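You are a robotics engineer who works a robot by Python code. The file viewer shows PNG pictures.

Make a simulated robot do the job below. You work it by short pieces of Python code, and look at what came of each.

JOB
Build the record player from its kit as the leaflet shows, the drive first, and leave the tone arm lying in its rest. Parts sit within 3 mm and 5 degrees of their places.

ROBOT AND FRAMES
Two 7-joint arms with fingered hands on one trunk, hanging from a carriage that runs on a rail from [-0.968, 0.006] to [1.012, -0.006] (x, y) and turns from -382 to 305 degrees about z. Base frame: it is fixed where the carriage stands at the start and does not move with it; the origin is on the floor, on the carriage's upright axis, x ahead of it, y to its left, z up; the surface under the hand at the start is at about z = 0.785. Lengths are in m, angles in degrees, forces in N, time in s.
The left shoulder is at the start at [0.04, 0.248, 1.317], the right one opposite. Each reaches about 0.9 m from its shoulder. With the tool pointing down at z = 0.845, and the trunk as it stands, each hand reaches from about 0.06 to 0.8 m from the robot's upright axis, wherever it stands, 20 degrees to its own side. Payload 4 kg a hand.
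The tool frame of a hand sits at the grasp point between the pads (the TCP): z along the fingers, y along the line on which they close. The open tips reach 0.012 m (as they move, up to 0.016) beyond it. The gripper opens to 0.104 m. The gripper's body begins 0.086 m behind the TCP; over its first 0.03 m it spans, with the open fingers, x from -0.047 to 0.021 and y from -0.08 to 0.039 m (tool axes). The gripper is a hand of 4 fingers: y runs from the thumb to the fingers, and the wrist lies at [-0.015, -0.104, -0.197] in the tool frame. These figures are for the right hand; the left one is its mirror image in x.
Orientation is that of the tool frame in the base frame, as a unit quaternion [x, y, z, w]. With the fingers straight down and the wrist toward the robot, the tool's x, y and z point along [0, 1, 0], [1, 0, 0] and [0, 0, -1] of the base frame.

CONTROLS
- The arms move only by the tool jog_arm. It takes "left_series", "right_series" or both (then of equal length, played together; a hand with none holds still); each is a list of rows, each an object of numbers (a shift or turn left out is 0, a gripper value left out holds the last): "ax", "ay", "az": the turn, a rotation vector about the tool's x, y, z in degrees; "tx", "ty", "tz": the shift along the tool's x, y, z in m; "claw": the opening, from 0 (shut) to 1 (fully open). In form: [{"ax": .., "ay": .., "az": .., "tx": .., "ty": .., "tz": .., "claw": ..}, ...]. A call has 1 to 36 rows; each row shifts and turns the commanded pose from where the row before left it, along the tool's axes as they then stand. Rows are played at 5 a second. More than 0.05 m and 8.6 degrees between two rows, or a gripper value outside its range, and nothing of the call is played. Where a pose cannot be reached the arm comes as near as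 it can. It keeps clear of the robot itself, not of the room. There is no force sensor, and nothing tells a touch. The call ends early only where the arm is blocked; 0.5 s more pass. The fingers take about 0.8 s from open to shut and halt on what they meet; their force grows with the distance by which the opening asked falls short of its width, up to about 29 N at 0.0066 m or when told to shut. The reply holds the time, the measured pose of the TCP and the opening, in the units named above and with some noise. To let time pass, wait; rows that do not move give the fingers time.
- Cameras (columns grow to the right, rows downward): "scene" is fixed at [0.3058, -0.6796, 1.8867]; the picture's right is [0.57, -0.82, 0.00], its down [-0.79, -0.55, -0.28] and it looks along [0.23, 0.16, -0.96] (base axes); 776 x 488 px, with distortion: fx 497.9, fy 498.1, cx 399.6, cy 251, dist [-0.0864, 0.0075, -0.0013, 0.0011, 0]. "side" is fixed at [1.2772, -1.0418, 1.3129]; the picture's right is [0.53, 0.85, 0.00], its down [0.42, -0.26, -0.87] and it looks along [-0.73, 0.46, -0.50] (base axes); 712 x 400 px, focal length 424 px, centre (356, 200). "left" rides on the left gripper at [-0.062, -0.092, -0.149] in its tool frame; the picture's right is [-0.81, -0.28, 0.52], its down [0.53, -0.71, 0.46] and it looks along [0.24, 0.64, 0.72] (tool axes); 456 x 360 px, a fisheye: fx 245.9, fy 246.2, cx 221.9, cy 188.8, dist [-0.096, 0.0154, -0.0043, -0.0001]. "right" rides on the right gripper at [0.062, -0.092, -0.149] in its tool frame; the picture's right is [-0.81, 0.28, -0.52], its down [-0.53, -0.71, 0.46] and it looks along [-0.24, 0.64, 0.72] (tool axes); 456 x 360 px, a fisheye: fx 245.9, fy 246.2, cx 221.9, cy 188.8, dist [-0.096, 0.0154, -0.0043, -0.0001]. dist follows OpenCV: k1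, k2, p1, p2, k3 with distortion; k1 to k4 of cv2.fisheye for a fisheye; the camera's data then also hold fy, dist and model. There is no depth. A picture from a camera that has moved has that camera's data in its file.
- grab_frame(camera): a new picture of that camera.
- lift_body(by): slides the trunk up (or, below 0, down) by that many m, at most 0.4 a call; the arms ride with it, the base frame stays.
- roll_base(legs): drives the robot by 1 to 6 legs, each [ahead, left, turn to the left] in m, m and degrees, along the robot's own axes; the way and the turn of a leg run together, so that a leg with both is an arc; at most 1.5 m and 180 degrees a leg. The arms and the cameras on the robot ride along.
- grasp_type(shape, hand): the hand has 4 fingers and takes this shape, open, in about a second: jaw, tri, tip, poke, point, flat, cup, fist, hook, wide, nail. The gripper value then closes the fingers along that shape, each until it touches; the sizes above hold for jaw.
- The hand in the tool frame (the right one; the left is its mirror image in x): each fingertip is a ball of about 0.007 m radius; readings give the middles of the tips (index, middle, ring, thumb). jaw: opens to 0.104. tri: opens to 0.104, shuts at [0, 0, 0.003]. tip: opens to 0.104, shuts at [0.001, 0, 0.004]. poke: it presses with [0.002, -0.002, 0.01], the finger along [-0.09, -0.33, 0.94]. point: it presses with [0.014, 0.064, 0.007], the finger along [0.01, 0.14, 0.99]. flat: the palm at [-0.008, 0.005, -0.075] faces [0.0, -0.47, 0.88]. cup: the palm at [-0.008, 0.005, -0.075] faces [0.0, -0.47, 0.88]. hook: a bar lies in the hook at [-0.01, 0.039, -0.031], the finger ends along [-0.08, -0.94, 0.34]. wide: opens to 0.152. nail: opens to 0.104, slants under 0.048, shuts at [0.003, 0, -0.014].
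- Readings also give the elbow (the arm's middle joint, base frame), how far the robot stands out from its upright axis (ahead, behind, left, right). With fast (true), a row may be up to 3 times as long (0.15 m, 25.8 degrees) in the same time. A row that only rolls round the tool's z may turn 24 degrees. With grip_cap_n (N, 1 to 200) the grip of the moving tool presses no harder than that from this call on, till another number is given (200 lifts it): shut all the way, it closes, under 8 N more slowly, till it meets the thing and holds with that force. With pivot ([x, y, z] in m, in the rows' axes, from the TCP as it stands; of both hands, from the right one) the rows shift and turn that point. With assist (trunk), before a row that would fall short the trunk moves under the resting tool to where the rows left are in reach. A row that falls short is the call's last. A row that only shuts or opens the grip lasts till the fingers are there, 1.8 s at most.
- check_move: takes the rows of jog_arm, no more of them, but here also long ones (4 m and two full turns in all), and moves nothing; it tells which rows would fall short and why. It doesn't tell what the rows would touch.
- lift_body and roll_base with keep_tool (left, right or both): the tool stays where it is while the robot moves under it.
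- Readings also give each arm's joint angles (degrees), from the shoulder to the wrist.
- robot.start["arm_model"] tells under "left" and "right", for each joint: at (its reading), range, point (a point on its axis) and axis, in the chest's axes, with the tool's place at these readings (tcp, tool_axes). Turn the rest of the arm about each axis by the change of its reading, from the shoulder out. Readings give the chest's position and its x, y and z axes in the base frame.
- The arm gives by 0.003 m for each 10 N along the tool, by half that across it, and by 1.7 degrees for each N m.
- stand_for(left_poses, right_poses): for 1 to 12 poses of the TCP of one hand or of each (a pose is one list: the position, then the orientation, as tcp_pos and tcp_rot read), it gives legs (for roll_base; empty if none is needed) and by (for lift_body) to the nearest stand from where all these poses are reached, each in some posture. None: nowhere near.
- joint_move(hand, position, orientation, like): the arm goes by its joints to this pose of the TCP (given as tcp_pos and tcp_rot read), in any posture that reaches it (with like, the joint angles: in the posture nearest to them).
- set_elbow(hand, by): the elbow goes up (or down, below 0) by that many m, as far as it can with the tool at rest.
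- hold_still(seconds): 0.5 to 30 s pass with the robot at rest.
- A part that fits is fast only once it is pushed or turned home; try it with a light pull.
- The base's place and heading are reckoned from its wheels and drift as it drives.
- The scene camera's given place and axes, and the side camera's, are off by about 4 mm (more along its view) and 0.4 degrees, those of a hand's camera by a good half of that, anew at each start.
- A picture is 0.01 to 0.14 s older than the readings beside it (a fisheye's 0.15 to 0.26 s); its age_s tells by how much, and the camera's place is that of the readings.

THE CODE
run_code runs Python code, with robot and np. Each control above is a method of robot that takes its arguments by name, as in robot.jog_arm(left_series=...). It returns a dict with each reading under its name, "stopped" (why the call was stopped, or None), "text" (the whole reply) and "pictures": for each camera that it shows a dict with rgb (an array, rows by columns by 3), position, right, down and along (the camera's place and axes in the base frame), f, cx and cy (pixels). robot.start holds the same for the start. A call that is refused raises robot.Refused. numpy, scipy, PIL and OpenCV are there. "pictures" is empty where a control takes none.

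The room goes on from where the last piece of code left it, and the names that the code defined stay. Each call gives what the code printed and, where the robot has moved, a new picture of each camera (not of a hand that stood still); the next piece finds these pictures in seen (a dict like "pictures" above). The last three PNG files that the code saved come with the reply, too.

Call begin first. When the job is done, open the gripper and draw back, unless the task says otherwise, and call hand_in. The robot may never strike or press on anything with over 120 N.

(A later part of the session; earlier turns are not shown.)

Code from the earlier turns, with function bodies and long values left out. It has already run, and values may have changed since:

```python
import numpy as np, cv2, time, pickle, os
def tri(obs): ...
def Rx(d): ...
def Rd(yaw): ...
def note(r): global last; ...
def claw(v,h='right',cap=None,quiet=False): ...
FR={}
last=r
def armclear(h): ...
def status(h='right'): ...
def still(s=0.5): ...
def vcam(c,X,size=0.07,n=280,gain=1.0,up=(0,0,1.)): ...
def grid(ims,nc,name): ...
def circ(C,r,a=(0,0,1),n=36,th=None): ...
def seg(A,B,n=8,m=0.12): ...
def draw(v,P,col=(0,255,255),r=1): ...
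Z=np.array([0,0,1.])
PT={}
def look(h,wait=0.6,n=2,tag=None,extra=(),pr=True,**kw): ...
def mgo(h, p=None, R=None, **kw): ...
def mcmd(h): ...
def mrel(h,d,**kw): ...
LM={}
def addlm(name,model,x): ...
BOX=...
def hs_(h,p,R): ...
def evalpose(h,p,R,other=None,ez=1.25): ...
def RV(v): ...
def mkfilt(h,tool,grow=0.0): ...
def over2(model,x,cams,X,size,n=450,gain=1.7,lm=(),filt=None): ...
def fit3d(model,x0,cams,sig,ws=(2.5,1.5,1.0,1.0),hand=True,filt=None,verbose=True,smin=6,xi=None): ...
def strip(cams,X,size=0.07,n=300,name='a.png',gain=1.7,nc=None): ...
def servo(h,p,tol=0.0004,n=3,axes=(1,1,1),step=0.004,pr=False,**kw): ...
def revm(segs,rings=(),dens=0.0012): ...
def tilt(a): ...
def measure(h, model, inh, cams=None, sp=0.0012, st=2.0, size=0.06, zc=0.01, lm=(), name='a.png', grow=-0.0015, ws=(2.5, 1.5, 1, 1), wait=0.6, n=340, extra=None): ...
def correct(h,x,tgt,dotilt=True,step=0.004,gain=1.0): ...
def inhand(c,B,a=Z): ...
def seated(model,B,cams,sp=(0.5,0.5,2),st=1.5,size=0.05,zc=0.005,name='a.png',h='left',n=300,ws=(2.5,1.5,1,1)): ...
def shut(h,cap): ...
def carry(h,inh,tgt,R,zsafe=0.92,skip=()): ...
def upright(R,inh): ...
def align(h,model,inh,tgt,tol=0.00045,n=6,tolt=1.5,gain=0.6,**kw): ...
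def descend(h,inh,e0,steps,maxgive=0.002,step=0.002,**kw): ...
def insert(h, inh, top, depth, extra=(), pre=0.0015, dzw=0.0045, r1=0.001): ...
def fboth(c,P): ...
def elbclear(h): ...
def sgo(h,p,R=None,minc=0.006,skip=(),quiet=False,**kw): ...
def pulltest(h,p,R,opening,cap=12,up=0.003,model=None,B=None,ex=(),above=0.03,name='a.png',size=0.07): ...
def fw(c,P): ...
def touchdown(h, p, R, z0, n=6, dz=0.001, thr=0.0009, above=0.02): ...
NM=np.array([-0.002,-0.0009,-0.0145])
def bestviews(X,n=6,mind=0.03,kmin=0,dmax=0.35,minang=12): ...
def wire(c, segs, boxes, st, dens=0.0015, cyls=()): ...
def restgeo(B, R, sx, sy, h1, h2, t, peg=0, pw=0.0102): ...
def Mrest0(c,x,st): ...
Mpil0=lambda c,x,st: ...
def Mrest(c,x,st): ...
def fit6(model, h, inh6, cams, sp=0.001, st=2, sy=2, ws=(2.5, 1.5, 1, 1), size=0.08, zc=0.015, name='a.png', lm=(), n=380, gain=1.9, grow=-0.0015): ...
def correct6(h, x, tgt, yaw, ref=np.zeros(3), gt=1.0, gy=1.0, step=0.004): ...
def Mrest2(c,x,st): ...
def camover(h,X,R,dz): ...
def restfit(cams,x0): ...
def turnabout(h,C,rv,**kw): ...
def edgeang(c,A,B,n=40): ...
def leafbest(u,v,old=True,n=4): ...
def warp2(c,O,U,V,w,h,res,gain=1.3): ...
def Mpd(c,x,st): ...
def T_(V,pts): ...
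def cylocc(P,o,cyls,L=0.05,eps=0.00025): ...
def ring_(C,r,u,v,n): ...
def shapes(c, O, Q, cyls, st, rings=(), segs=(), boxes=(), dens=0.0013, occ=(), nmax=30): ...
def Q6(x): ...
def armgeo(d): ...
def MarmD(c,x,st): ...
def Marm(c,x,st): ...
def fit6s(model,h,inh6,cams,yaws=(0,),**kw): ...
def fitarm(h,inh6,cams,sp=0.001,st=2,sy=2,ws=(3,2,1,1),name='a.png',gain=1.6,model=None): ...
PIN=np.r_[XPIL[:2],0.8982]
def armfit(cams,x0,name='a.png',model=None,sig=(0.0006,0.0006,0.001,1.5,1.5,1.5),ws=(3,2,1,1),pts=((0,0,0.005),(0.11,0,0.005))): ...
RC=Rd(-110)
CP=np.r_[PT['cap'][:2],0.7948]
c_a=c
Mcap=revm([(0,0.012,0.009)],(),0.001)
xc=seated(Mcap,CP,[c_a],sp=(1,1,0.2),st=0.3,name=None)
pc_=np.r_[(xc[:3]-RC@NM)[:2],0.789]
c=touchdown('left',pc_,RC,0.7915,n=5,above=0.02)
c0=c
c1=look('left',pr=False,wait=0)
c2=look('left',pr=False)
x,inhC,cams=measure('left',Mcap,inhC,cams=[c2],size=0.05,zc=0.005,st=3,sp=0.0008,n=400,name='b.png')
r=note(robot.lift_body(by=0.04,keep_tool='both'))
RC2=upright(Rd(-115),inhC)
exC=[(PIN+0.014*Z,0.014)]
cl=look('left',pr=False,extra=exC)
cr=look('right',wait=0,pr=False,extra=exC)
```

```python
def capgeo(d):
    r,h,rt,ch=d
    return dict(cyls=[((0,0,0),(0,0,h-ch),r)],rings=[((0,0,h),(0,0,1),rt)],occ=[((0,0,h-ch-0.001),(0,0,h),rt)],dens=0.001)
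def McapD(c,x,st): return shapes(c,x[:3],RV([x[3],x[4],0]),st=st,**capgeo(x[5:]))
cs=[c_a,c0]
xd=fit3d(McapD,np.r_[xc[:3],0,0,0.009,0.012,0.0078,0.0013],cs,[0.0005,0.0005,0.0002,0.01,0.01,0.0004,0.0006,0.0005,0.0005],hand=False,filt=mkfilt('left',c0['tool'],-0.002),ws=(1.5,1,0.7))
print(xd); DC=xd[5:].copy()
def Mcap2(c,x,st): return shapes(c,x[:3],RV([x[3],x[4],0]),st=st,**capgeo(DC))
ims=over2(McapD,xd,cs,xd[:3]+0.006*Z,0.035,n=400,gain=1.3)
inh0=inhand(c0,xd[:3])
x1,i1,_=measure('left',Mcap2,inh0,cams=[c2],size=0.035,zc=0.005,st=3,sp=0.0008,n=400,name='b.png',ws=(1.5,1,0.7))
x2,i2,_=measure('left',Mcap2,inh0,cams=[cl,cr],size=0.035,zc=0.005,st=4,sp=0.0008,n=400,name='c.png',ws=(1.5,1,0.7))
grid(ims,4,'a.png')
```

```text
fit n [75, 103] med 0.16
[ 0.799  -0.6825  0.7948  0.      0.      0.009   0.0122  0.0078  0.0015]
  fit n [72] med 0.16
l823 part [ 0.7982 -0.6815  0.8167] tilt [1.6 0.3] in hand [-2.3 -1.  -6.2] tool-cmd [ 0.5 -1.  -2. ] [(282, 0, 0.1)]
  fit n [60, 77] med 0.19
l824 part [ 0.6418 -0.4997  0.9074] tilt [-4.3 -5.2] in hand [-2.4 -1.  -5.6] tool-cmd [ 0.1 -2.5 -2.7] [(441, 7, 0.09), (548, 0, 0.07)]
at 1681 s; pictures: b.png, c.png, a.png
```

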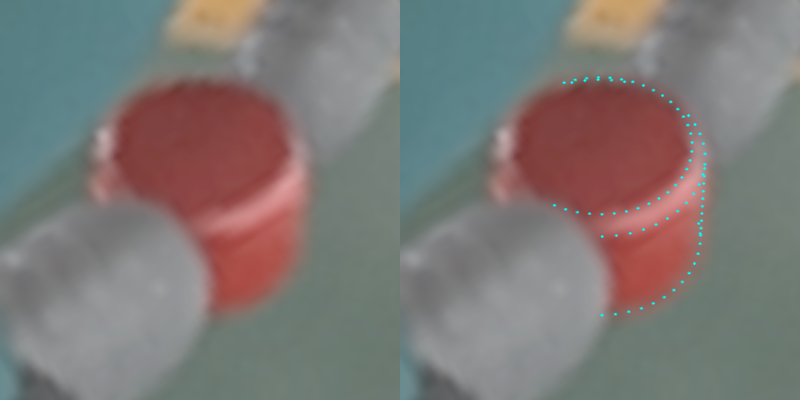

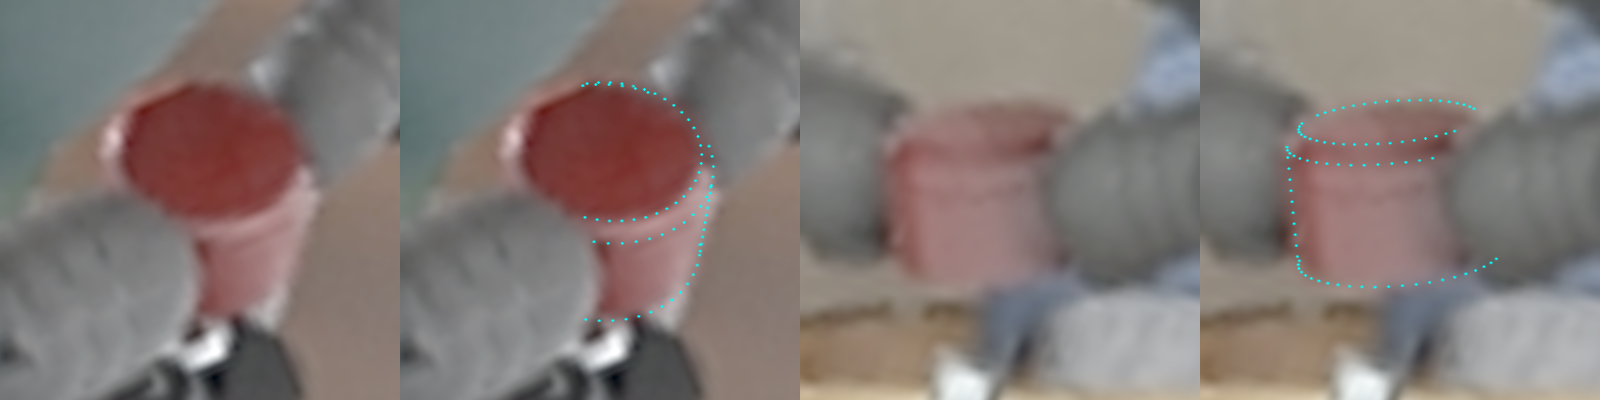

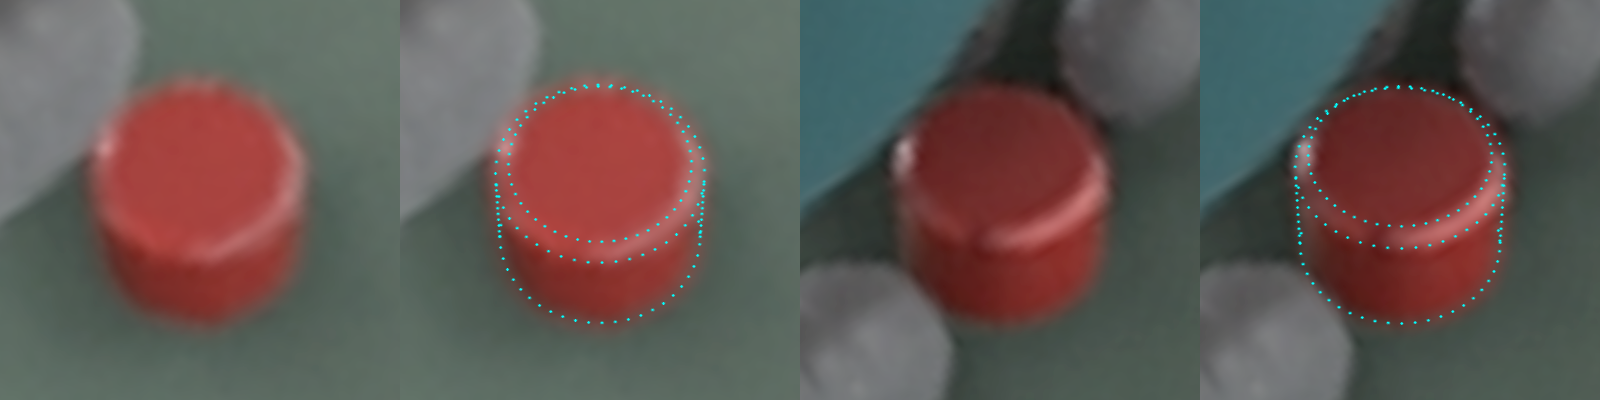

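```python
R3=upright(Rd(-115),i2); mgo('left',PIN+0.007*Z-R3@i2[0],R3,step=0.004,astep=3,quiet=True)
x,inhC3,cams=align('left',Mcap2,i2,PIN+0.004*Z,size=0.045,zc=0.0,st=2.5,sp=0.0007,n=400,ws=(1.5,1,0.7),lm=('tonearm',),extra=exC) if False else (None,None,None)
for i in range(3):
    cl=look('left',pr=False,extra=exC); cr=look('right',wait=0,pr=False,extra=exC)
    x,inhC3,cams=measure('left',Mcap2,i2,cams=[cl,cr],size=0.045,zc=0.0,st=2.5,sp=0.0007,n=400,ws=(1.5,1,0.7),lm=('tonearm',))
    e=x[:3]-(PIN+0.004*Z)
    if np.abs(e).max()<0.0008 and np.abs(x[3:]).max()<1.5: break
    if i<2: correct('left',x,PIN+0.004*Z,dotilt=np.abs(x[3:]).max()>1.2,gain=0.6)
```

```text
fit n [62, 69] med 0.17
l826 part [ 0.6417 -0.4987  0.9026] tilt [-0.3 -0.6] in hand [-2.4 -1.  -5.5] tool-cmd [-0.1 -2.  -2.6] [(395, 12, 0.09), (558, 0, 0.06)]
  fit n [63, 73] med 0.17
l828 part [ 0.6421 -0.4974  0.9015] tilt [ 0.  -0.6] in hand [-2.4 -1.2 -5.5] tool-cmd [ 0.3 -2.9 -3.3] [(380, 13, 0.1), (551, 0, 0.07)]
at 1684 s; pictures: scene, left, side, a.png
```

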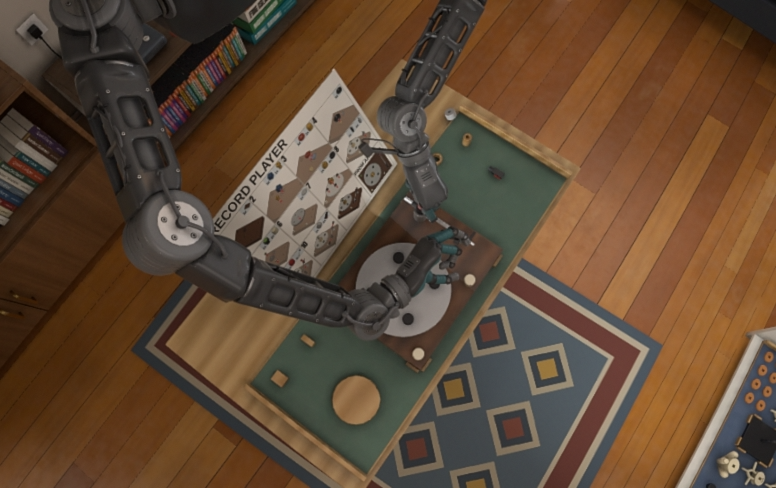

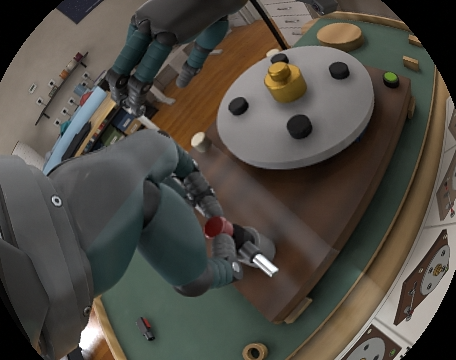

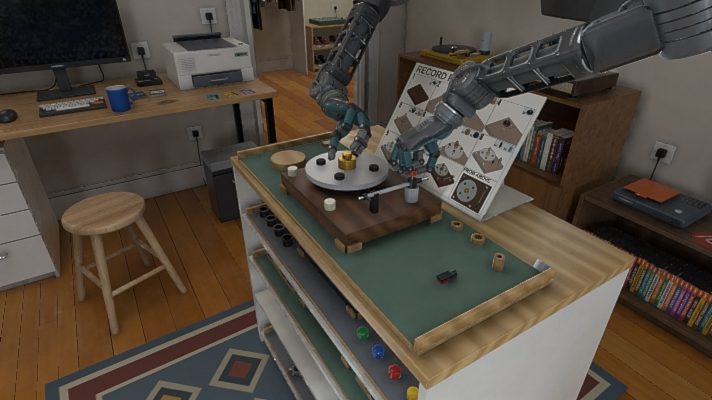

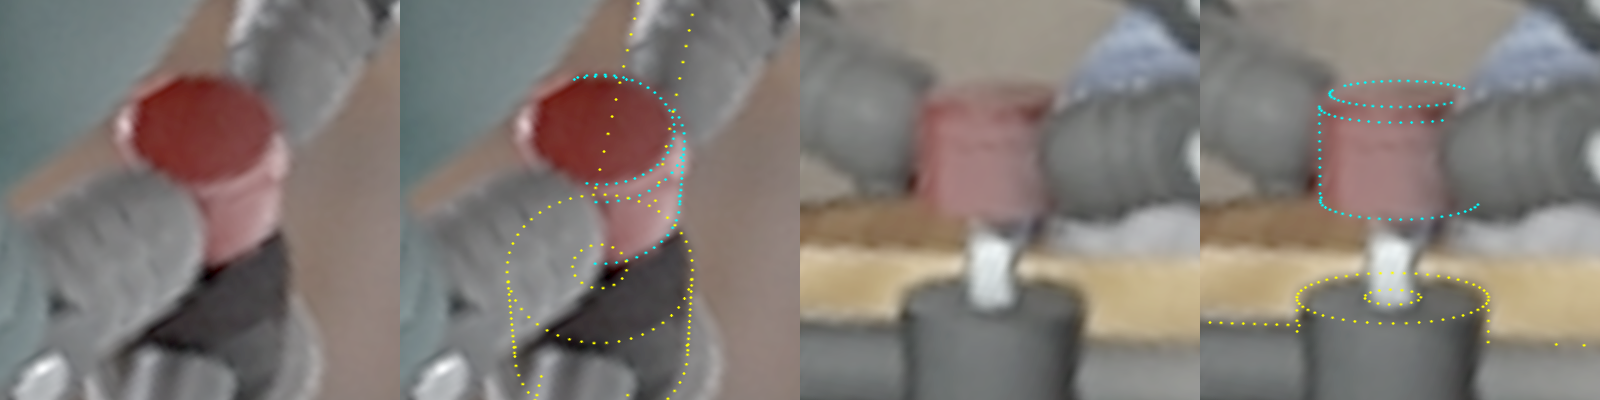

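```python
inh=(np.array([-0.0023,-0.0011,-0.0056]),inhC3[1])
e0,ok,c,c2=insert('left',inh,PIN,0.008,extra=exC,pre=0.001,dzw=0.0045,r1=0.0009); print(ok)
cr=look('right',wait=0,pr=False,extra=exC)
x,inhC4,cams=measure('left',Mcap2,inh,cams=[c2,cr],size=0.045,zc=0.0,st=3,sp=0.001,n=400,ws=(2.5,1.5,1,0.7),lm=('tonearm',))
```

```text
l835 align err [ 0.07  0.44 -0.14] tilt [ 0.  -0.6] (367, 13, 0.09)
l836 part(if not slipped) [ 0.6416 -0.497   0.8949] give [-0.2 -0.6  0.3]
True
  fit n [65, 69] med 0.18
l836 part [ 0.6414 -0.4965  0.8954] tilt [ 0.6 -2.1] in hand [-2.7 -1.4 -6.1] tool-cmd [-0.  -1.9 -3.1] [(359, 11, 0.09), (534, 0, 0.07)]
at 1696 s; pictures: scene, left, side, a.png
```

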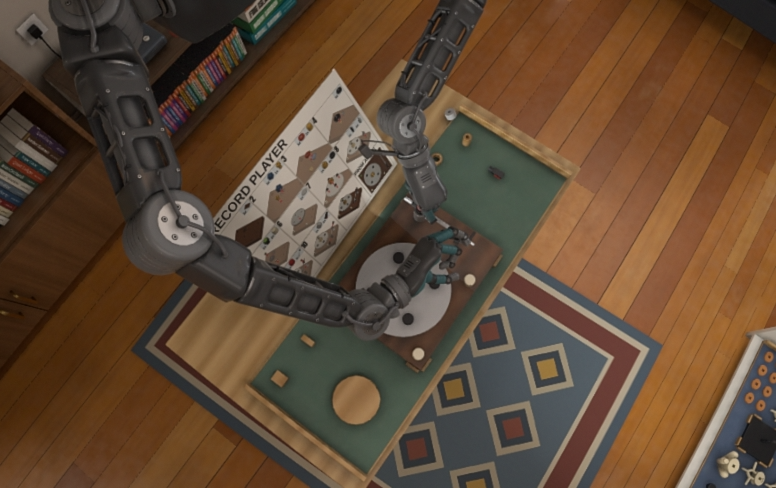

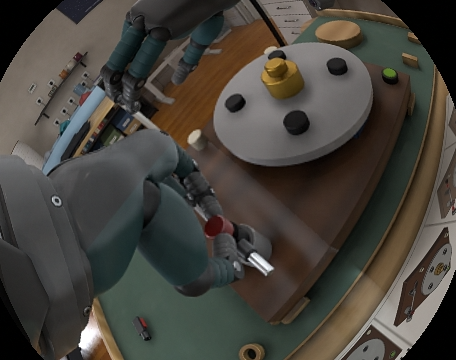

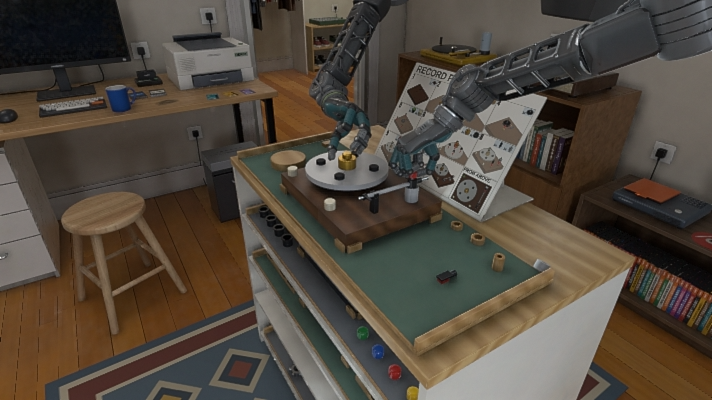

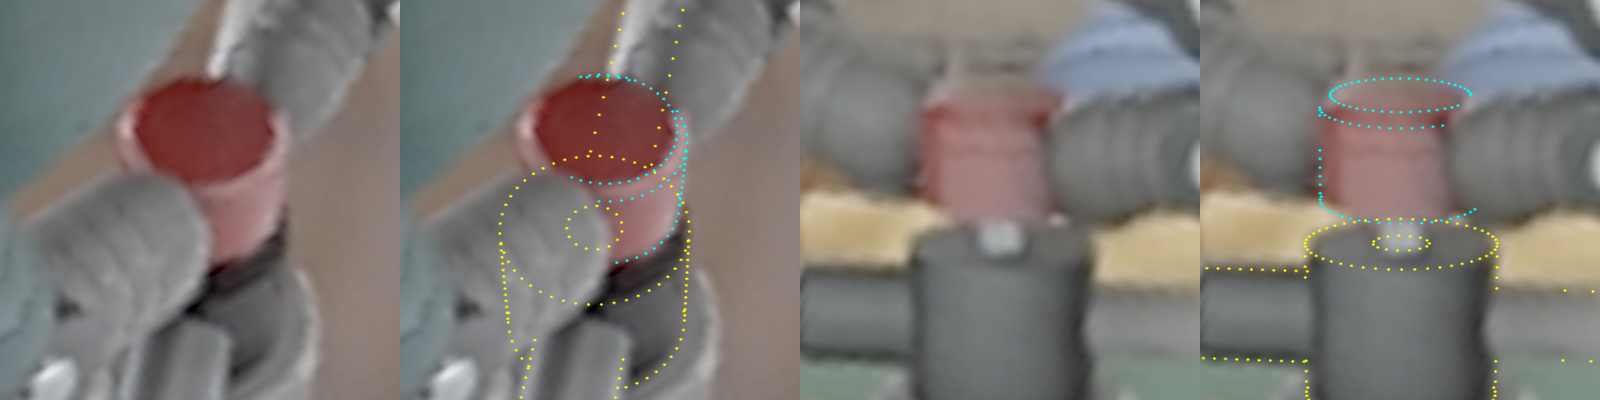

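```python
c,g=descend('left',inh,e0,[0.002,0.0015,0.001],maxgive=0.0012,extra=exC)
Pcap,Rcap=mcmd('left'); ccap=c
claw(0.030/0.104,'left',cap=6,quiet=True); mrel('left',[0,0,0.05],step=0.008,quiet=True)
exC=[(PIN,0.013)]
cl=look('left',pr=False,extra=exC); cr=look('right',wait=0,pr=False,extra=exC)
CB=np.r_[PIN[:2],0.8902]; xs=seated(Mcap2,CB,[cl,cr],size=0.05,zc=0.002,sp=(0.5,0.5,1.5),st=2.5,n=400,ws=(2,1.5,1,0.7))
```

```text
l838 part(if not slipped) [ 0.6417 -0.497   0.8924] give [-0.1 -0.6 -0.2]
l839 part(if not slipped) [ 0.6417 -0.4969  0.8913] give [-0.  -0.4  0.3]
l840 part(if not slipped) [ 0.6416 -0.497   0.8902] give [-0.2 -0.5  0.2]
seated [ 0.6416 -0.4967  0.8904] d [-0.14 -0.08  0.19] tilt [1.1 0.2]
at 1703 s; pictures: scene, left, side, a.png
```

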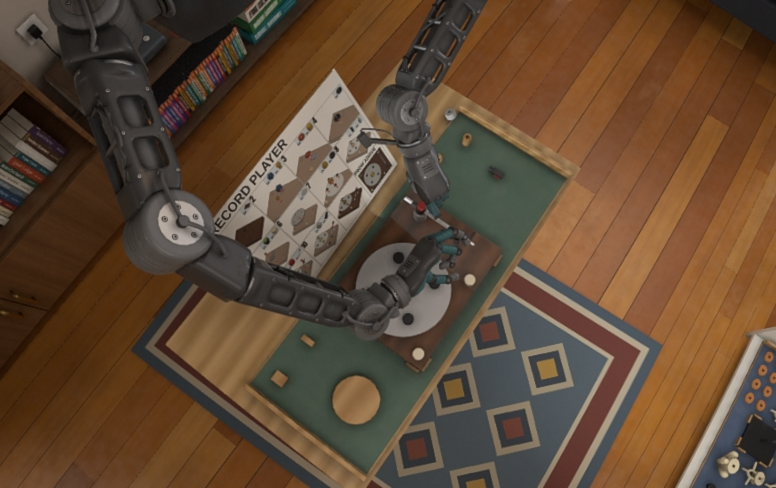

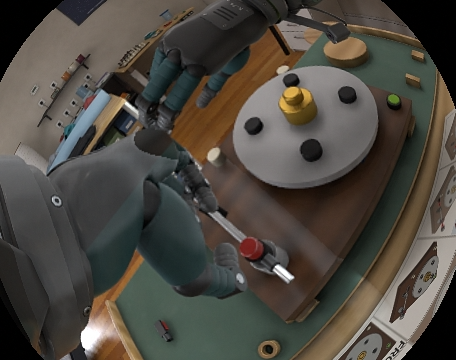

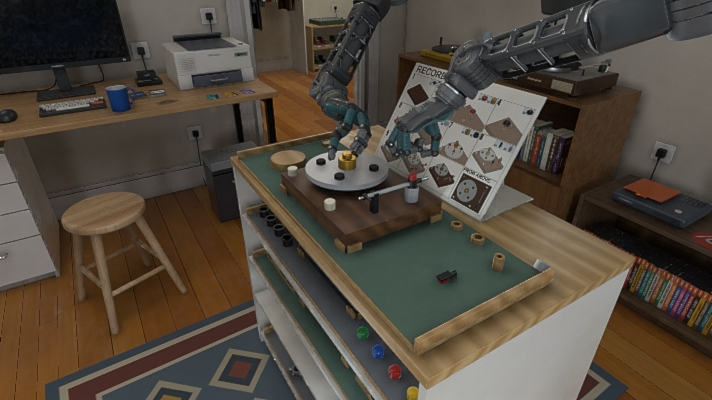

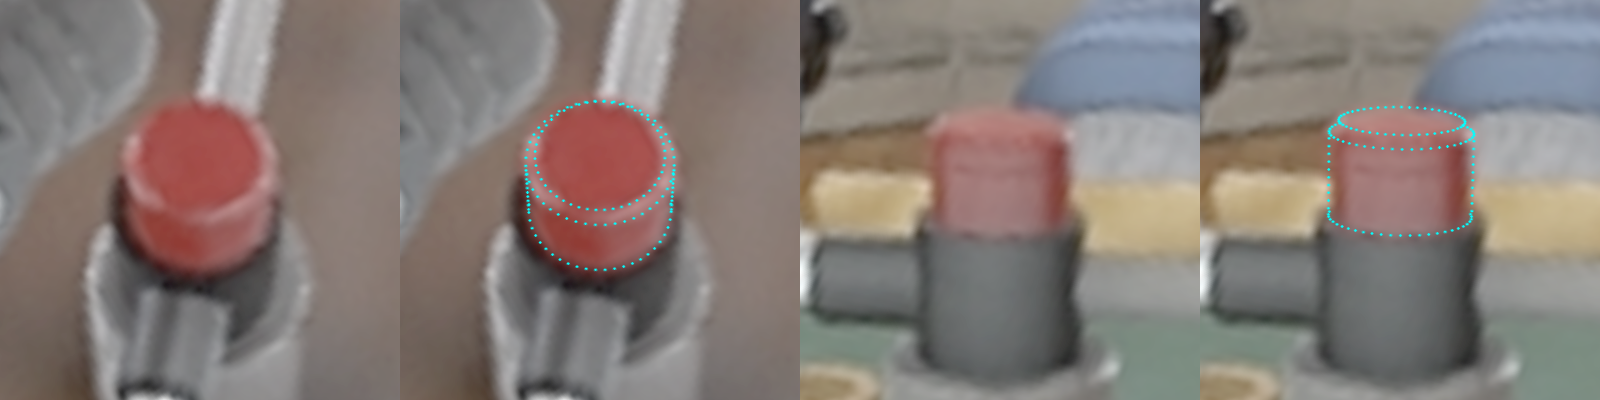

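```python
def press2(h,X,steps=(0.003,0.002,0.002,0.0015,0.001),gmax=0.0045,ex=(),R=None,a=None,up=0.03):
    R=mcmd(h)[1] if R is None else R; a=-R[:,2] if a is None else a
    tip=np.array([-0.002 if h=='left' else 0.002,0.0003,0.0033]); p=np.asarray(X)+0.007*a-R@tip
    mgo(h,p+0.02*a,R,step=0.012,quiet=True); c=look(h,pr=False,extra=ex); e=c['tool'][0]-c['cmd'][0]
    mgo(h,p-e+0.004*a,step=0.006,quiet=True); c=servo(h,p+0.003*a,tol=0.0006,n=2,extra=ex); e0=c['tool'][0]-c['cmd'][0]; tot=0
    for d in steps:
        mrel(h,-d*a,step=0.0015,quiet=True,check=False); tot+=d; c=look(h,pr=False,extra=ex); g=c['tool'][0]-c['cmd'][0]-e0
        tb=c['tool'][0]+c['tool'][1]@np.array(last[h+'_fingertips'][0]); print('give',(g*1e3).round(1),'tip-X',((tb-0.007*a-X)*1e3).round(1))
        if g@a>gmax: break
    o=look('right' if h=='left' else 'left',wait=0,pr=False,extra=ex)
    mrel(h,tot*a,step=0.003,quiet=True,check=False); mrel(h,up*a,step=0.01,quiet=True); return c,o
note(robot.grasp_type(shape='poke',hand='left'))
c,o=press2('left',xs[:3]+0.0122*Z,ex=exC,R=Rd(-115))
note(robot.grasp_type(shape='nail',hand='left')); claw(0.030/0.104,'left',cap=6,quiet=True)
pp=CB-Rcap@inh[0]+0.001*Z
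o1,o2=pulltest('left',pp,Rcap,0.03,cap=8,up=0.003,ex=exC,above=0.035,name=None)
strip([o,o1,o2],CB+0.004*Z,0.06,450,'a.png',1.5)
for o_ in (o,o1,o2): print(fit3d(Mcap2,np.r_[CB,0,0],[o_],[1e-5,0.0005,0.002,0.01,0.01],hand=False,verbose=False,filt=fboth))
```

```text
l845 servo err [0.49 0.27 0.5 ] (414, 17, 0.1)
give [-0.1 -0.1  0.5] tip-X [0.7 1.  0.9]
give [-0.1 -0.4  2.2] tip-X [0.7 1.9 0.6]
give [-0.5 -1.2  4.1] tip-X [ 0.8 -0.   1.2]
give [-0.5 -1.3  5.7] tip-X [ 0.8 -0.1  1.3]
l853 servo err [0.69 0.1  0.15] (357, 11, 0.09)
l854 tool [ 0.6427 -0.4986  0.8862] -cmd [-0.77 -2.03 -2.99] [-0.24  0.04  0.21] -avg [ 0.32 -1.02  0.19] q (311, 11, 0.1)
shut 0.0108 [[-0.0033, 0.0121, -0.0128], [0.0087, -0.0032, -0.058], [0.0249, -0.0052, -0.0656], [-0.003, -0.0159, -0.0151]]
w 0.0108 [[-0.0033, 0.0121, -0.0128], [0.0087, -0.0032, -0.058], [0.0249, -0.0052, -0.0656], [-0.003, -0.0159, -0.0151]]
pull give [ 0.2  0.1 -1.8]
[ 0.6418 -0.4968  0.8905  0.0001  0.    ]
[ 0.6418 -0.4962  0.8911  0.0001  0.    ]
[ 0.6418 -0.4965  0.8911 -0.     -0.    ]
at 1732 s; pictures: scene, left, side, a.png
```

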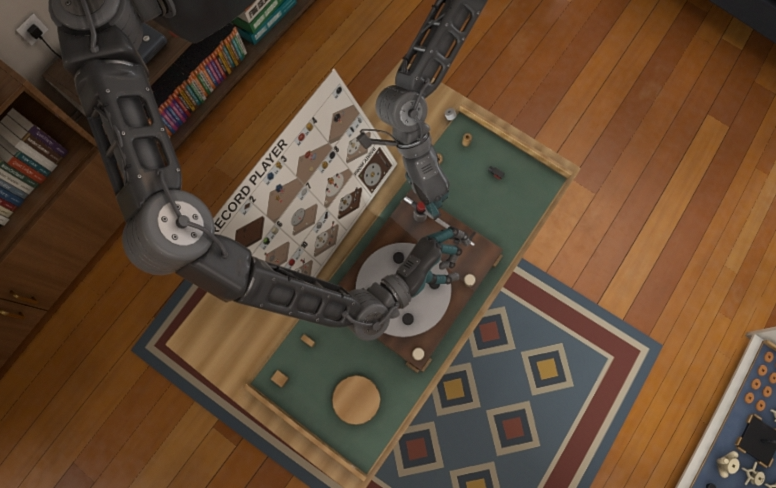

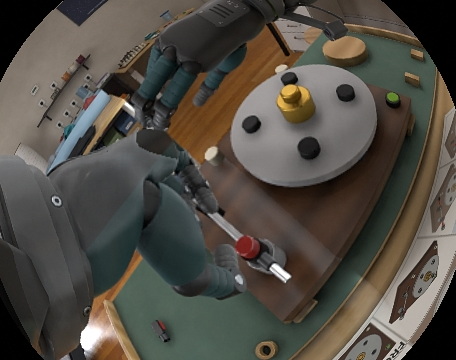

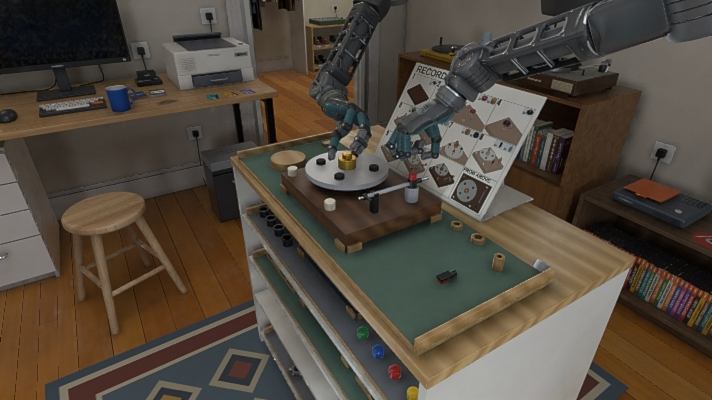

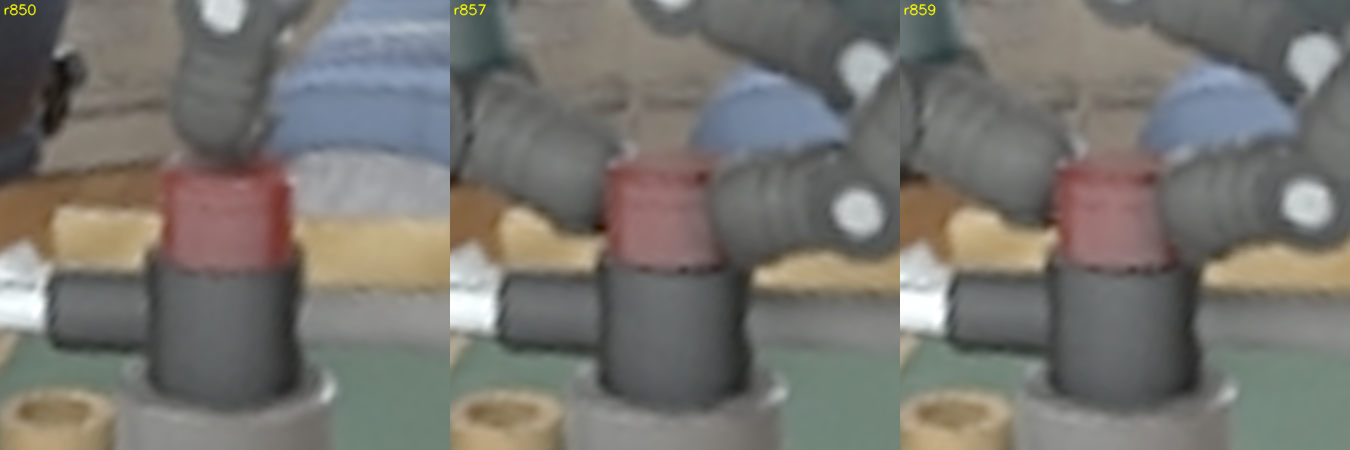

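```python
addlm('cap_in',Mcap2,np.r_[CB[:2],0.8906,0,0]); BOX['pillar']=(0.626,0.658,-0.5125,-0.4805,0.904)
mrel('left',[0.03,0,0.02],quiet=True)
XC=np.array([0.922,-0.400,0.805]); cw=[]
for yw,off in ((-150,(-0.03,-0.03,0.045)),(-150,(-0.10,-0.06,0.045)),(-100,(0.0,-0.11,0.04)),(-100,(0.04,-0.03,0.045))):
    sgo('left',np.r_[(XC+off)[:2],0.93],Rd(yw),quiet=True) if not cw else None
    sgo('left',XC+off,Rd(yw)); cw.append(look('left'))
strip(cw,XC,0.06,420,'a.png',1.3)
```

```text
L t 1736.7 pos [ 0.8946 -0.4344  0.8468] err [ 2.6 -3.9 -3.2] rot [-0.2 -0.  -0. ] w 0.0304 q [82, 55, -129, 107, 59, -12, 11] chz 1.3312 elbz 1.2829 clr 0.265 
l860 tool [ 0.8941 -0.4334  0.847 ] -cmd [ 2.11 -3.42 -2.98] [-0.19  0.03 -0.01] -avg [ 0.13 -0.31  0.32] q (701, 2, 0.08)
L t 1738.2 pos [ 0.8221 -0.4641  0.8469] err [ 0.1 -3.6 -3.1] rot [-0.1 -0.1 -0. ] w 0.0304 q [75, 44, -119, 100, 55, -18, 18] chz 1.3421 elbz 1.2589 clr 0.228 
l861 tool [ 0.822  -0.4634  0.8487] -cmd [ 0.05 -3.42 -1.32] [-0.2   0.06  0.02] -avg [-0.01 -0.34  0.5 ] q (775, 7, 0.09)
L t 1741.0 pos [ 0.9219 -0.5126  0.8423] err [-0.1 -2.1 -2.7] rot [0.  0.2 0. ] w 0.0304 q [51, 54, -91, 102, 20, -44, 70] chz 1.3399 elbz 1.2048 clr 0.270 
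l862 tool [ 0.9209 -0.5125  0.8421] -cmd [-1.11 -2.49 -2.89] [ 0.01  0.1  -0.1 ] -avg [-0.07 -0.44 -0.03] q (427, 0, 0.13)
L t 1742.7 pos [ 0.9614 -0.4299  0.8465] err [-0.6  0.6 -3.5] rot [ 0.   0.1 -0.1] w 0.0304 q [46, 67, -93, 116, 10, -44, 77] chz 1.3376 elbz 1.232 clr 0.268 
l863 tool [ 0.9602 -0.4313  0.8467] -cmd [-1.81 -1.25 -3.28] [ 0.07  0.12 -0.05] -avg [-0.   -0.48  0.36] q (265, 0, 0.11)
at 1743 s; pictures: scene, left, side, a.png
```

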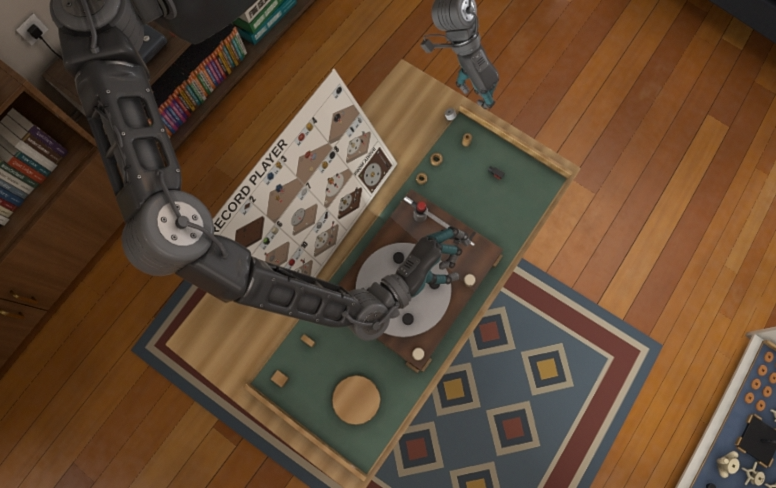

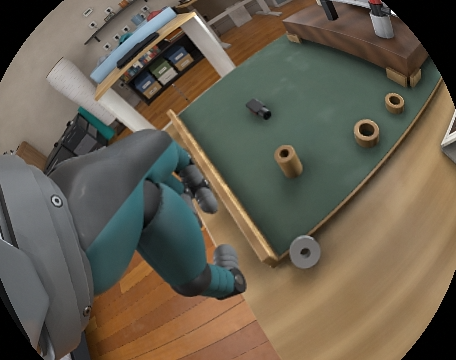

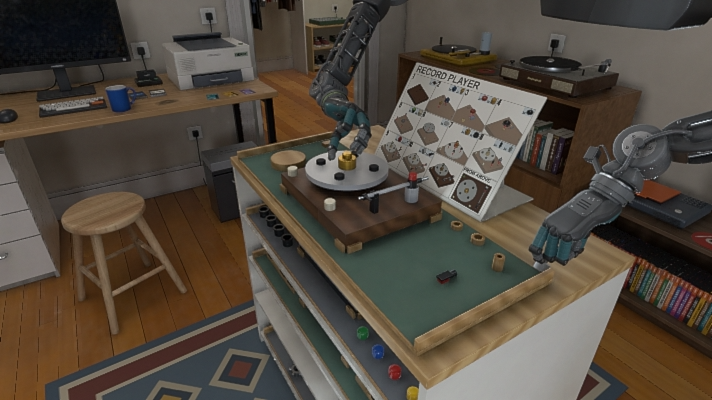

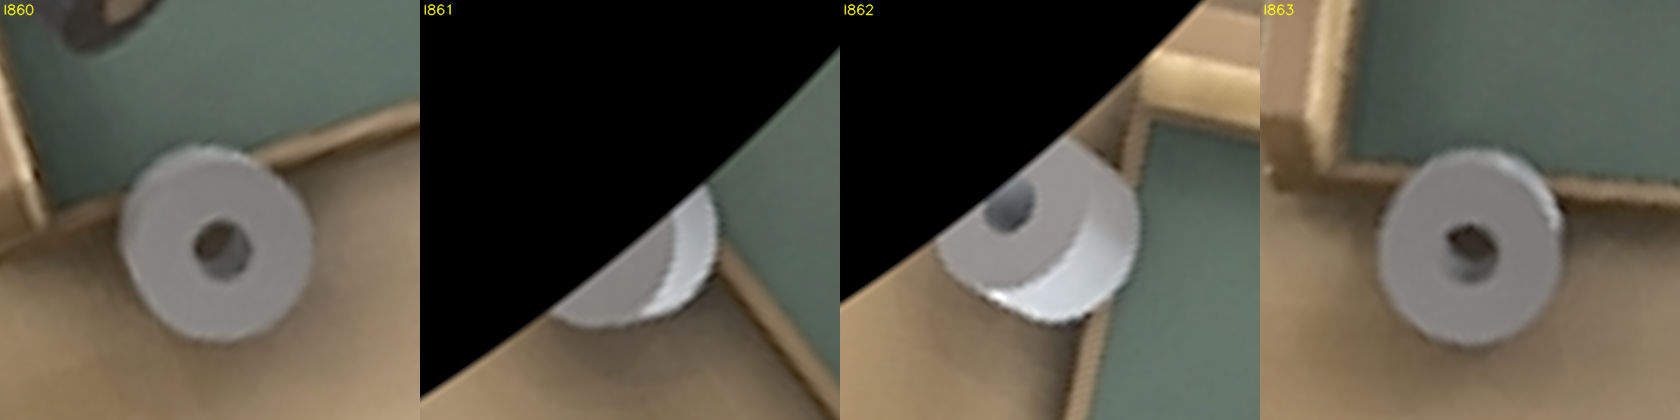

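```python
def cwgeo(d):
    r,h,rb=d; return dict(cyls=[((0,0,-h/2),(0,0,h/2),r)],rings=[((0,0,h/2),(0,0,1),rb),((0,0,-h/2),(0,0,1),rb)],dens=0.0012)
def McwD(c,x,st): return shapes(c,x[:3],RV([x[3],x[4],0]),st=st,**cwgeo(x[5:]))
V_=[vcam(c,XC,0.06,420,1.3) for c in cw]
Tp=tri([(V_[0],np.array([222,250.])),(V_[2],np.array([168,205.])),(V_[3],np.array([212,253.]))]); print(Tp)
cs=cw+[FR[k] for k in bestviews(XC,6,dmax=0.3) if FR[k] not in [] and k not in [c['tag'] for c in cw]]; print([c.get('tag') for c in cs])
a0=RV([-32,0,0])@Z
xw=fit3d(McwD,np.r_[Tp[0]-0.009*a0,-32,0,0.013,0.018,0.0043],cs,[0.002]*3+[6,5,0.001,0.003,0.0005],ws=(3,2,1.5,1,1))
print(xw)
grid(over2(McwD,xw,cs[:8],xw[:3],0.05,n=400,gain=1.3)[1::2],4,'a.png')
```

```text
(array([ 0.9217, -0.394 ,  0.8034]), [array([ 3. , -0.2]), array([0.6, 0.7]), array([-3.4, -0.4])])
['l860', 'l861', 'l862', 'l863', 'l112', None]
  fit n [114, 40, 74, 108, 88, 92] med 0.25
[  0.9219  -0.3981   0.7968 -31.1396   0.9703   0.0131   0.0156   0.0043]
at 1743 s; pictures: a.png
```

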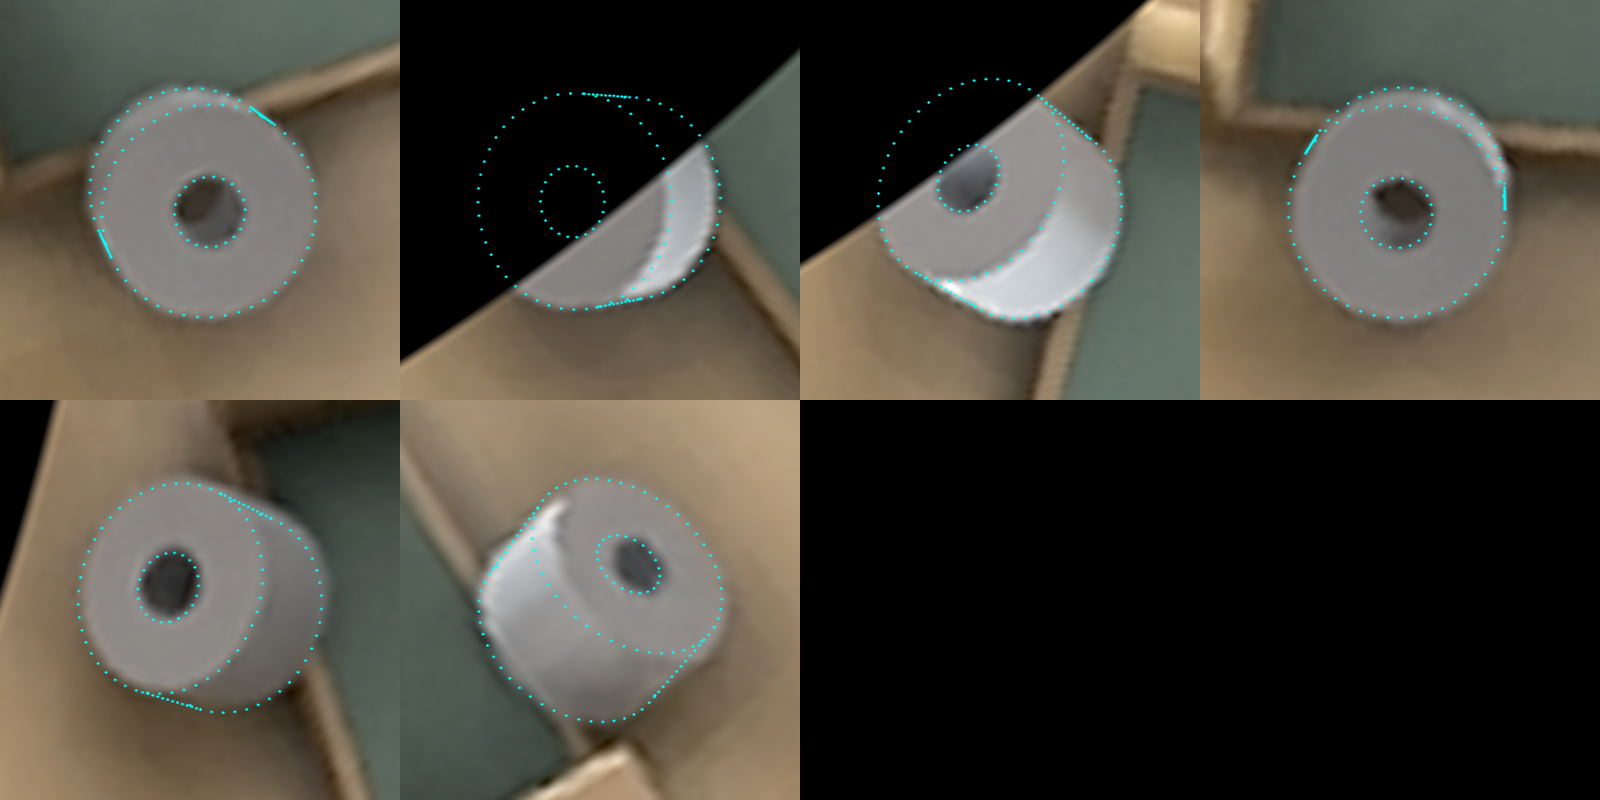

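```python
DW=np.array([0.013,0.016,0.0043])
def Mcw(c,x,st): return shapes(c,x[:3],RV([x[3],x[4],0]),st=st,**cwgeo(DW))
XW=fit3d(Mcw,xw[:5],cw,[0.001]*3+[3,3],ws=(2,1,1)); print(XW)
# tray wall end
c=cw[3]; v=vcam(c,np.array([0.94,-0.405,0.80]),0.07,600,1.3)
for x_ in (0.9436,0.9535):
    draw(v,seg([x_,-0.45,0.8137],[x_,-0.41,0.8137],20,0)[0])
draw(v,seg([0.9436,-0.41,0.8137],[0.9535,-0.41,0.8137],6,0)[0]); draw(v,seg([0.88,-0.41,0.795],[0.9436,-0.41,0.795],30,0)[0],(255,255,0))
v2=vcam(cw[0],np.array([0.94,-0.405,0.80]),0.07,600,1.3)
for x_ in (0.9436,0.9535):
    draw(v2,seg([x_,-0.45,0.8137],[x_,-0.41,0.8137],20,0)[0])
draw(v2,seg([0.9436,-0.41,0.8137],[0.9535,-0.41,0.8137],6,0)[0]); draw(v2,seg([0.88,-0.41,0.795],[0.9436,-0.41,0.795],30,0)[0],(255,255,0))
grid([v['rgb'],v2['rgb']],2,'a.png')
for nm,p,R in (('pick',XW[:3]+[0,0,0.005],Rx(0)@Rd(-180)),('pick170',XW[:3]+[0,0,0.005],Rd(-170)),('put',np.array([0.78,-0.55,0.81]),Rx(-50)@Rd(-180)),('re',np.array([0.78,-0.55,0.81]),Rd(-180)),('fin',np.array([0.642,-0.445,0.885]),Rd(-180))):
    print(nm,evalpose('left',p,R,None,1.22))
hs=hs_('left',np.zeros(3),np.eye(3)); print([(np.round(a*1e3).astype(int).tolist(),round(b*1e3)) for a,b in hs[-14:]])
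```

```text
fit n [116, 40, 75, 111] med 0.24
[  0.9219  -0.3981   0.7966 -31.3184   0.0239]
pick {'env': (np.float64(-0.012), 'parts'), 'pair': np.float64(0.332), 'q': array([  60.,   57., -107.,   95.,  -66.,   31.,  101.]), 'e': np.float64(0.0), 'aenv': np.float64(0.137), 'apair': np.float64(0.377), 'elb': array([ 1.21, -0.22,  1.23])}
pick170 {'env': (np.float64(-0.012), 'parts'), 'pair': np.float64(0.334), 'q': array([  60.,   59., -108.,   98.,  108.,  -23.,  -65.]), 'e': np.float64(0.0), 'aenv': np.float64(0.137), 'apair': np.float64(0.377), 'elb': array([ 1.22, -0.21,  1.23])}
put {'env': (np.float64(-0.003), 'table'), 'pair': np.float64(0.18), 'q': array([  68.,   31., -126.,   86.,  -49.,  -26.,   70.]), 'e': np.float64(0.0), 'aenv': np.float64(0.066), 'apair': np.float64(0.277), 'elb': array([ 1.1 , -0.31,  1.21])}
re {'env': (np.float64(0.003), 'table'), 'pair': np.float64(0.146), 'q': array([  72.,   21., -118.,   59.,  142.,  -36.,  -86.]), 'e': np.float64(0.0), 'aenv': np.float64(0.137), 'apair': np.float64(0.225), 'elb': array([ 1.05, -0.34,  1.23])}
fin {'env': (np.float64(0.006), 'tonearm'), 'pair': np.float64(0.085), 'q': array([  69.,   22., -104.,   88.,   88.,  -34.,  -29.]), 'e': np.float64(0.0), 'aenv': np.float64(0.148), 'apair': np.float64(0.151), 'elb': array([ 1.05, -0.34,  1.22])}
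[([-2, -43, -45], 17), ([-1, -43, -54], 19), ([-1, -42, -63], 21), ([0, -41, -71], 22), ([0, -40, -80], 24), ([12, 0, -90], 40), ([12, -17, -108], 41), ([13, -35, -126], 42), ([14, -52, -144], 42), ([14, -69, -161], 43), ([14, -87, -179], 44), ([15, -104, -197], 45), ([15, -104, -197], 45), ([-62, -92, -149], 30)]
at 1743 s; pictures: a.png
```

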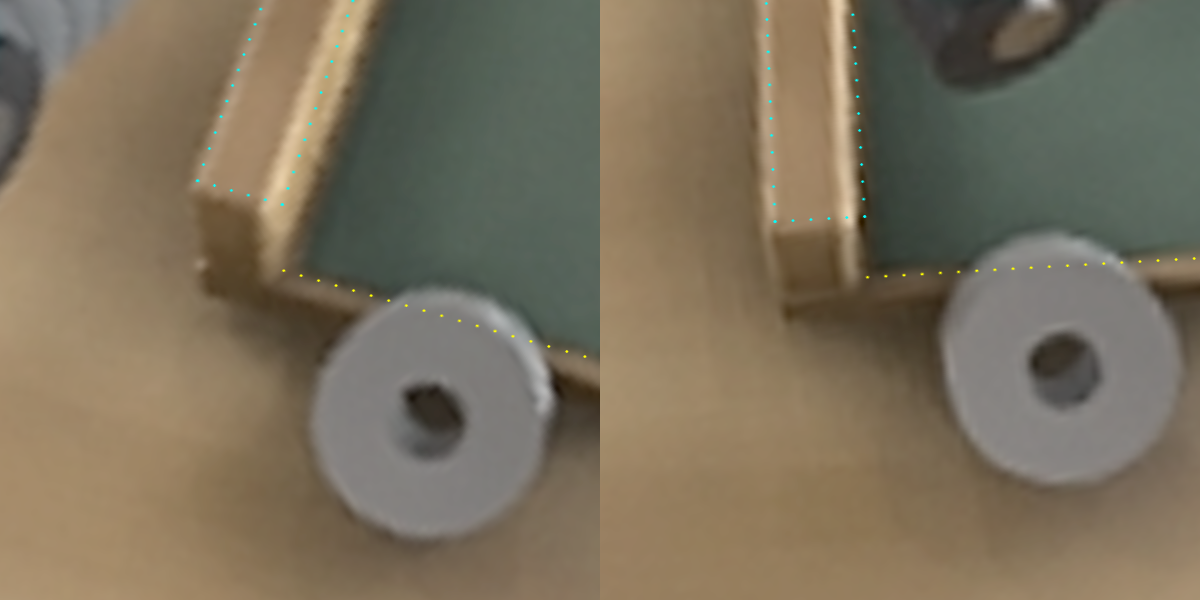

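```python
addlm('cw',Mcw,XW)
mrel('left',[0,0,0.03],quiet=True)
note(robot.grasp_type(shape='tip',hand='left')); claw(0.036/0.104,'left',cap=8,quiet=True); still(0.5); ft=np.array(last['left_fingertips']); print(ft[[0,3]])
aW=RV([XW[3],XW[4],0])@Z; RW=RV(10*aW)@Rd(-180); TM=np.array([-0.0005,-0.0005,0.0035])
PW=XW[:3]+0.001*aW-RW@TM; print(PW,RW)
sgo('left',PW+0.06*Z,RW,astep=6); sgo('left',PW+0.028*Z,RW,skip=('parts','table'),step=0.01); c=look('left')
v=vcam(c,XW[:3],0.09,600,1.3); draw(v,Mcw(c,XW,None)[0])
for i in (0,3): tb=PW+RW@ft[i]; draw(v,circ(tb,0.007,a=tb-c['position'])[0],(255,255,0))
grid([v['rgb']],1,'a.png')
```

```text
[[-0.0002  0.0252  0.0033]
 [ 0.     -0.0259  0.0026]]
[ 0.9218 -0.3982  0.801 ] [[ 0.1483 -0.9848 -0.0903]
 [-0.9889 -0.1483 -0.0067]
 [-0.0068  0.0903 -0.9959]]
L t 1751.5 pos [ 0.921  -0.3988  0.8586] err [-0.8 -0.1 -2.4] rot [-0.   0.2  0.2] w 0.0383 q [69, 65, -112, 105, 121, -26, -75] chz 1.3358 elbz 1.2638 clr 0.303 
L t 1752.7 pos [ 0.921  -0.3986  0.8256] err [-0.8  0.1 -3.4] rot [-0.   0.2  0.3] w 0.0383 q [63, 62, -110, 100, 124, -24, -80] chz 1.3358 elbz 1.2429 clr 0.294 
l864 tool [ 0.9216 -0.3988  0.8266] -cmd [-0.17 -0.63 -2.39] [-0.01  0.19  0.33] -avg [ 0.95 -0.42 -0.12] q (669, 0, 0.09)
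at 1753 s; pictures: scene, left, side, a.png
```

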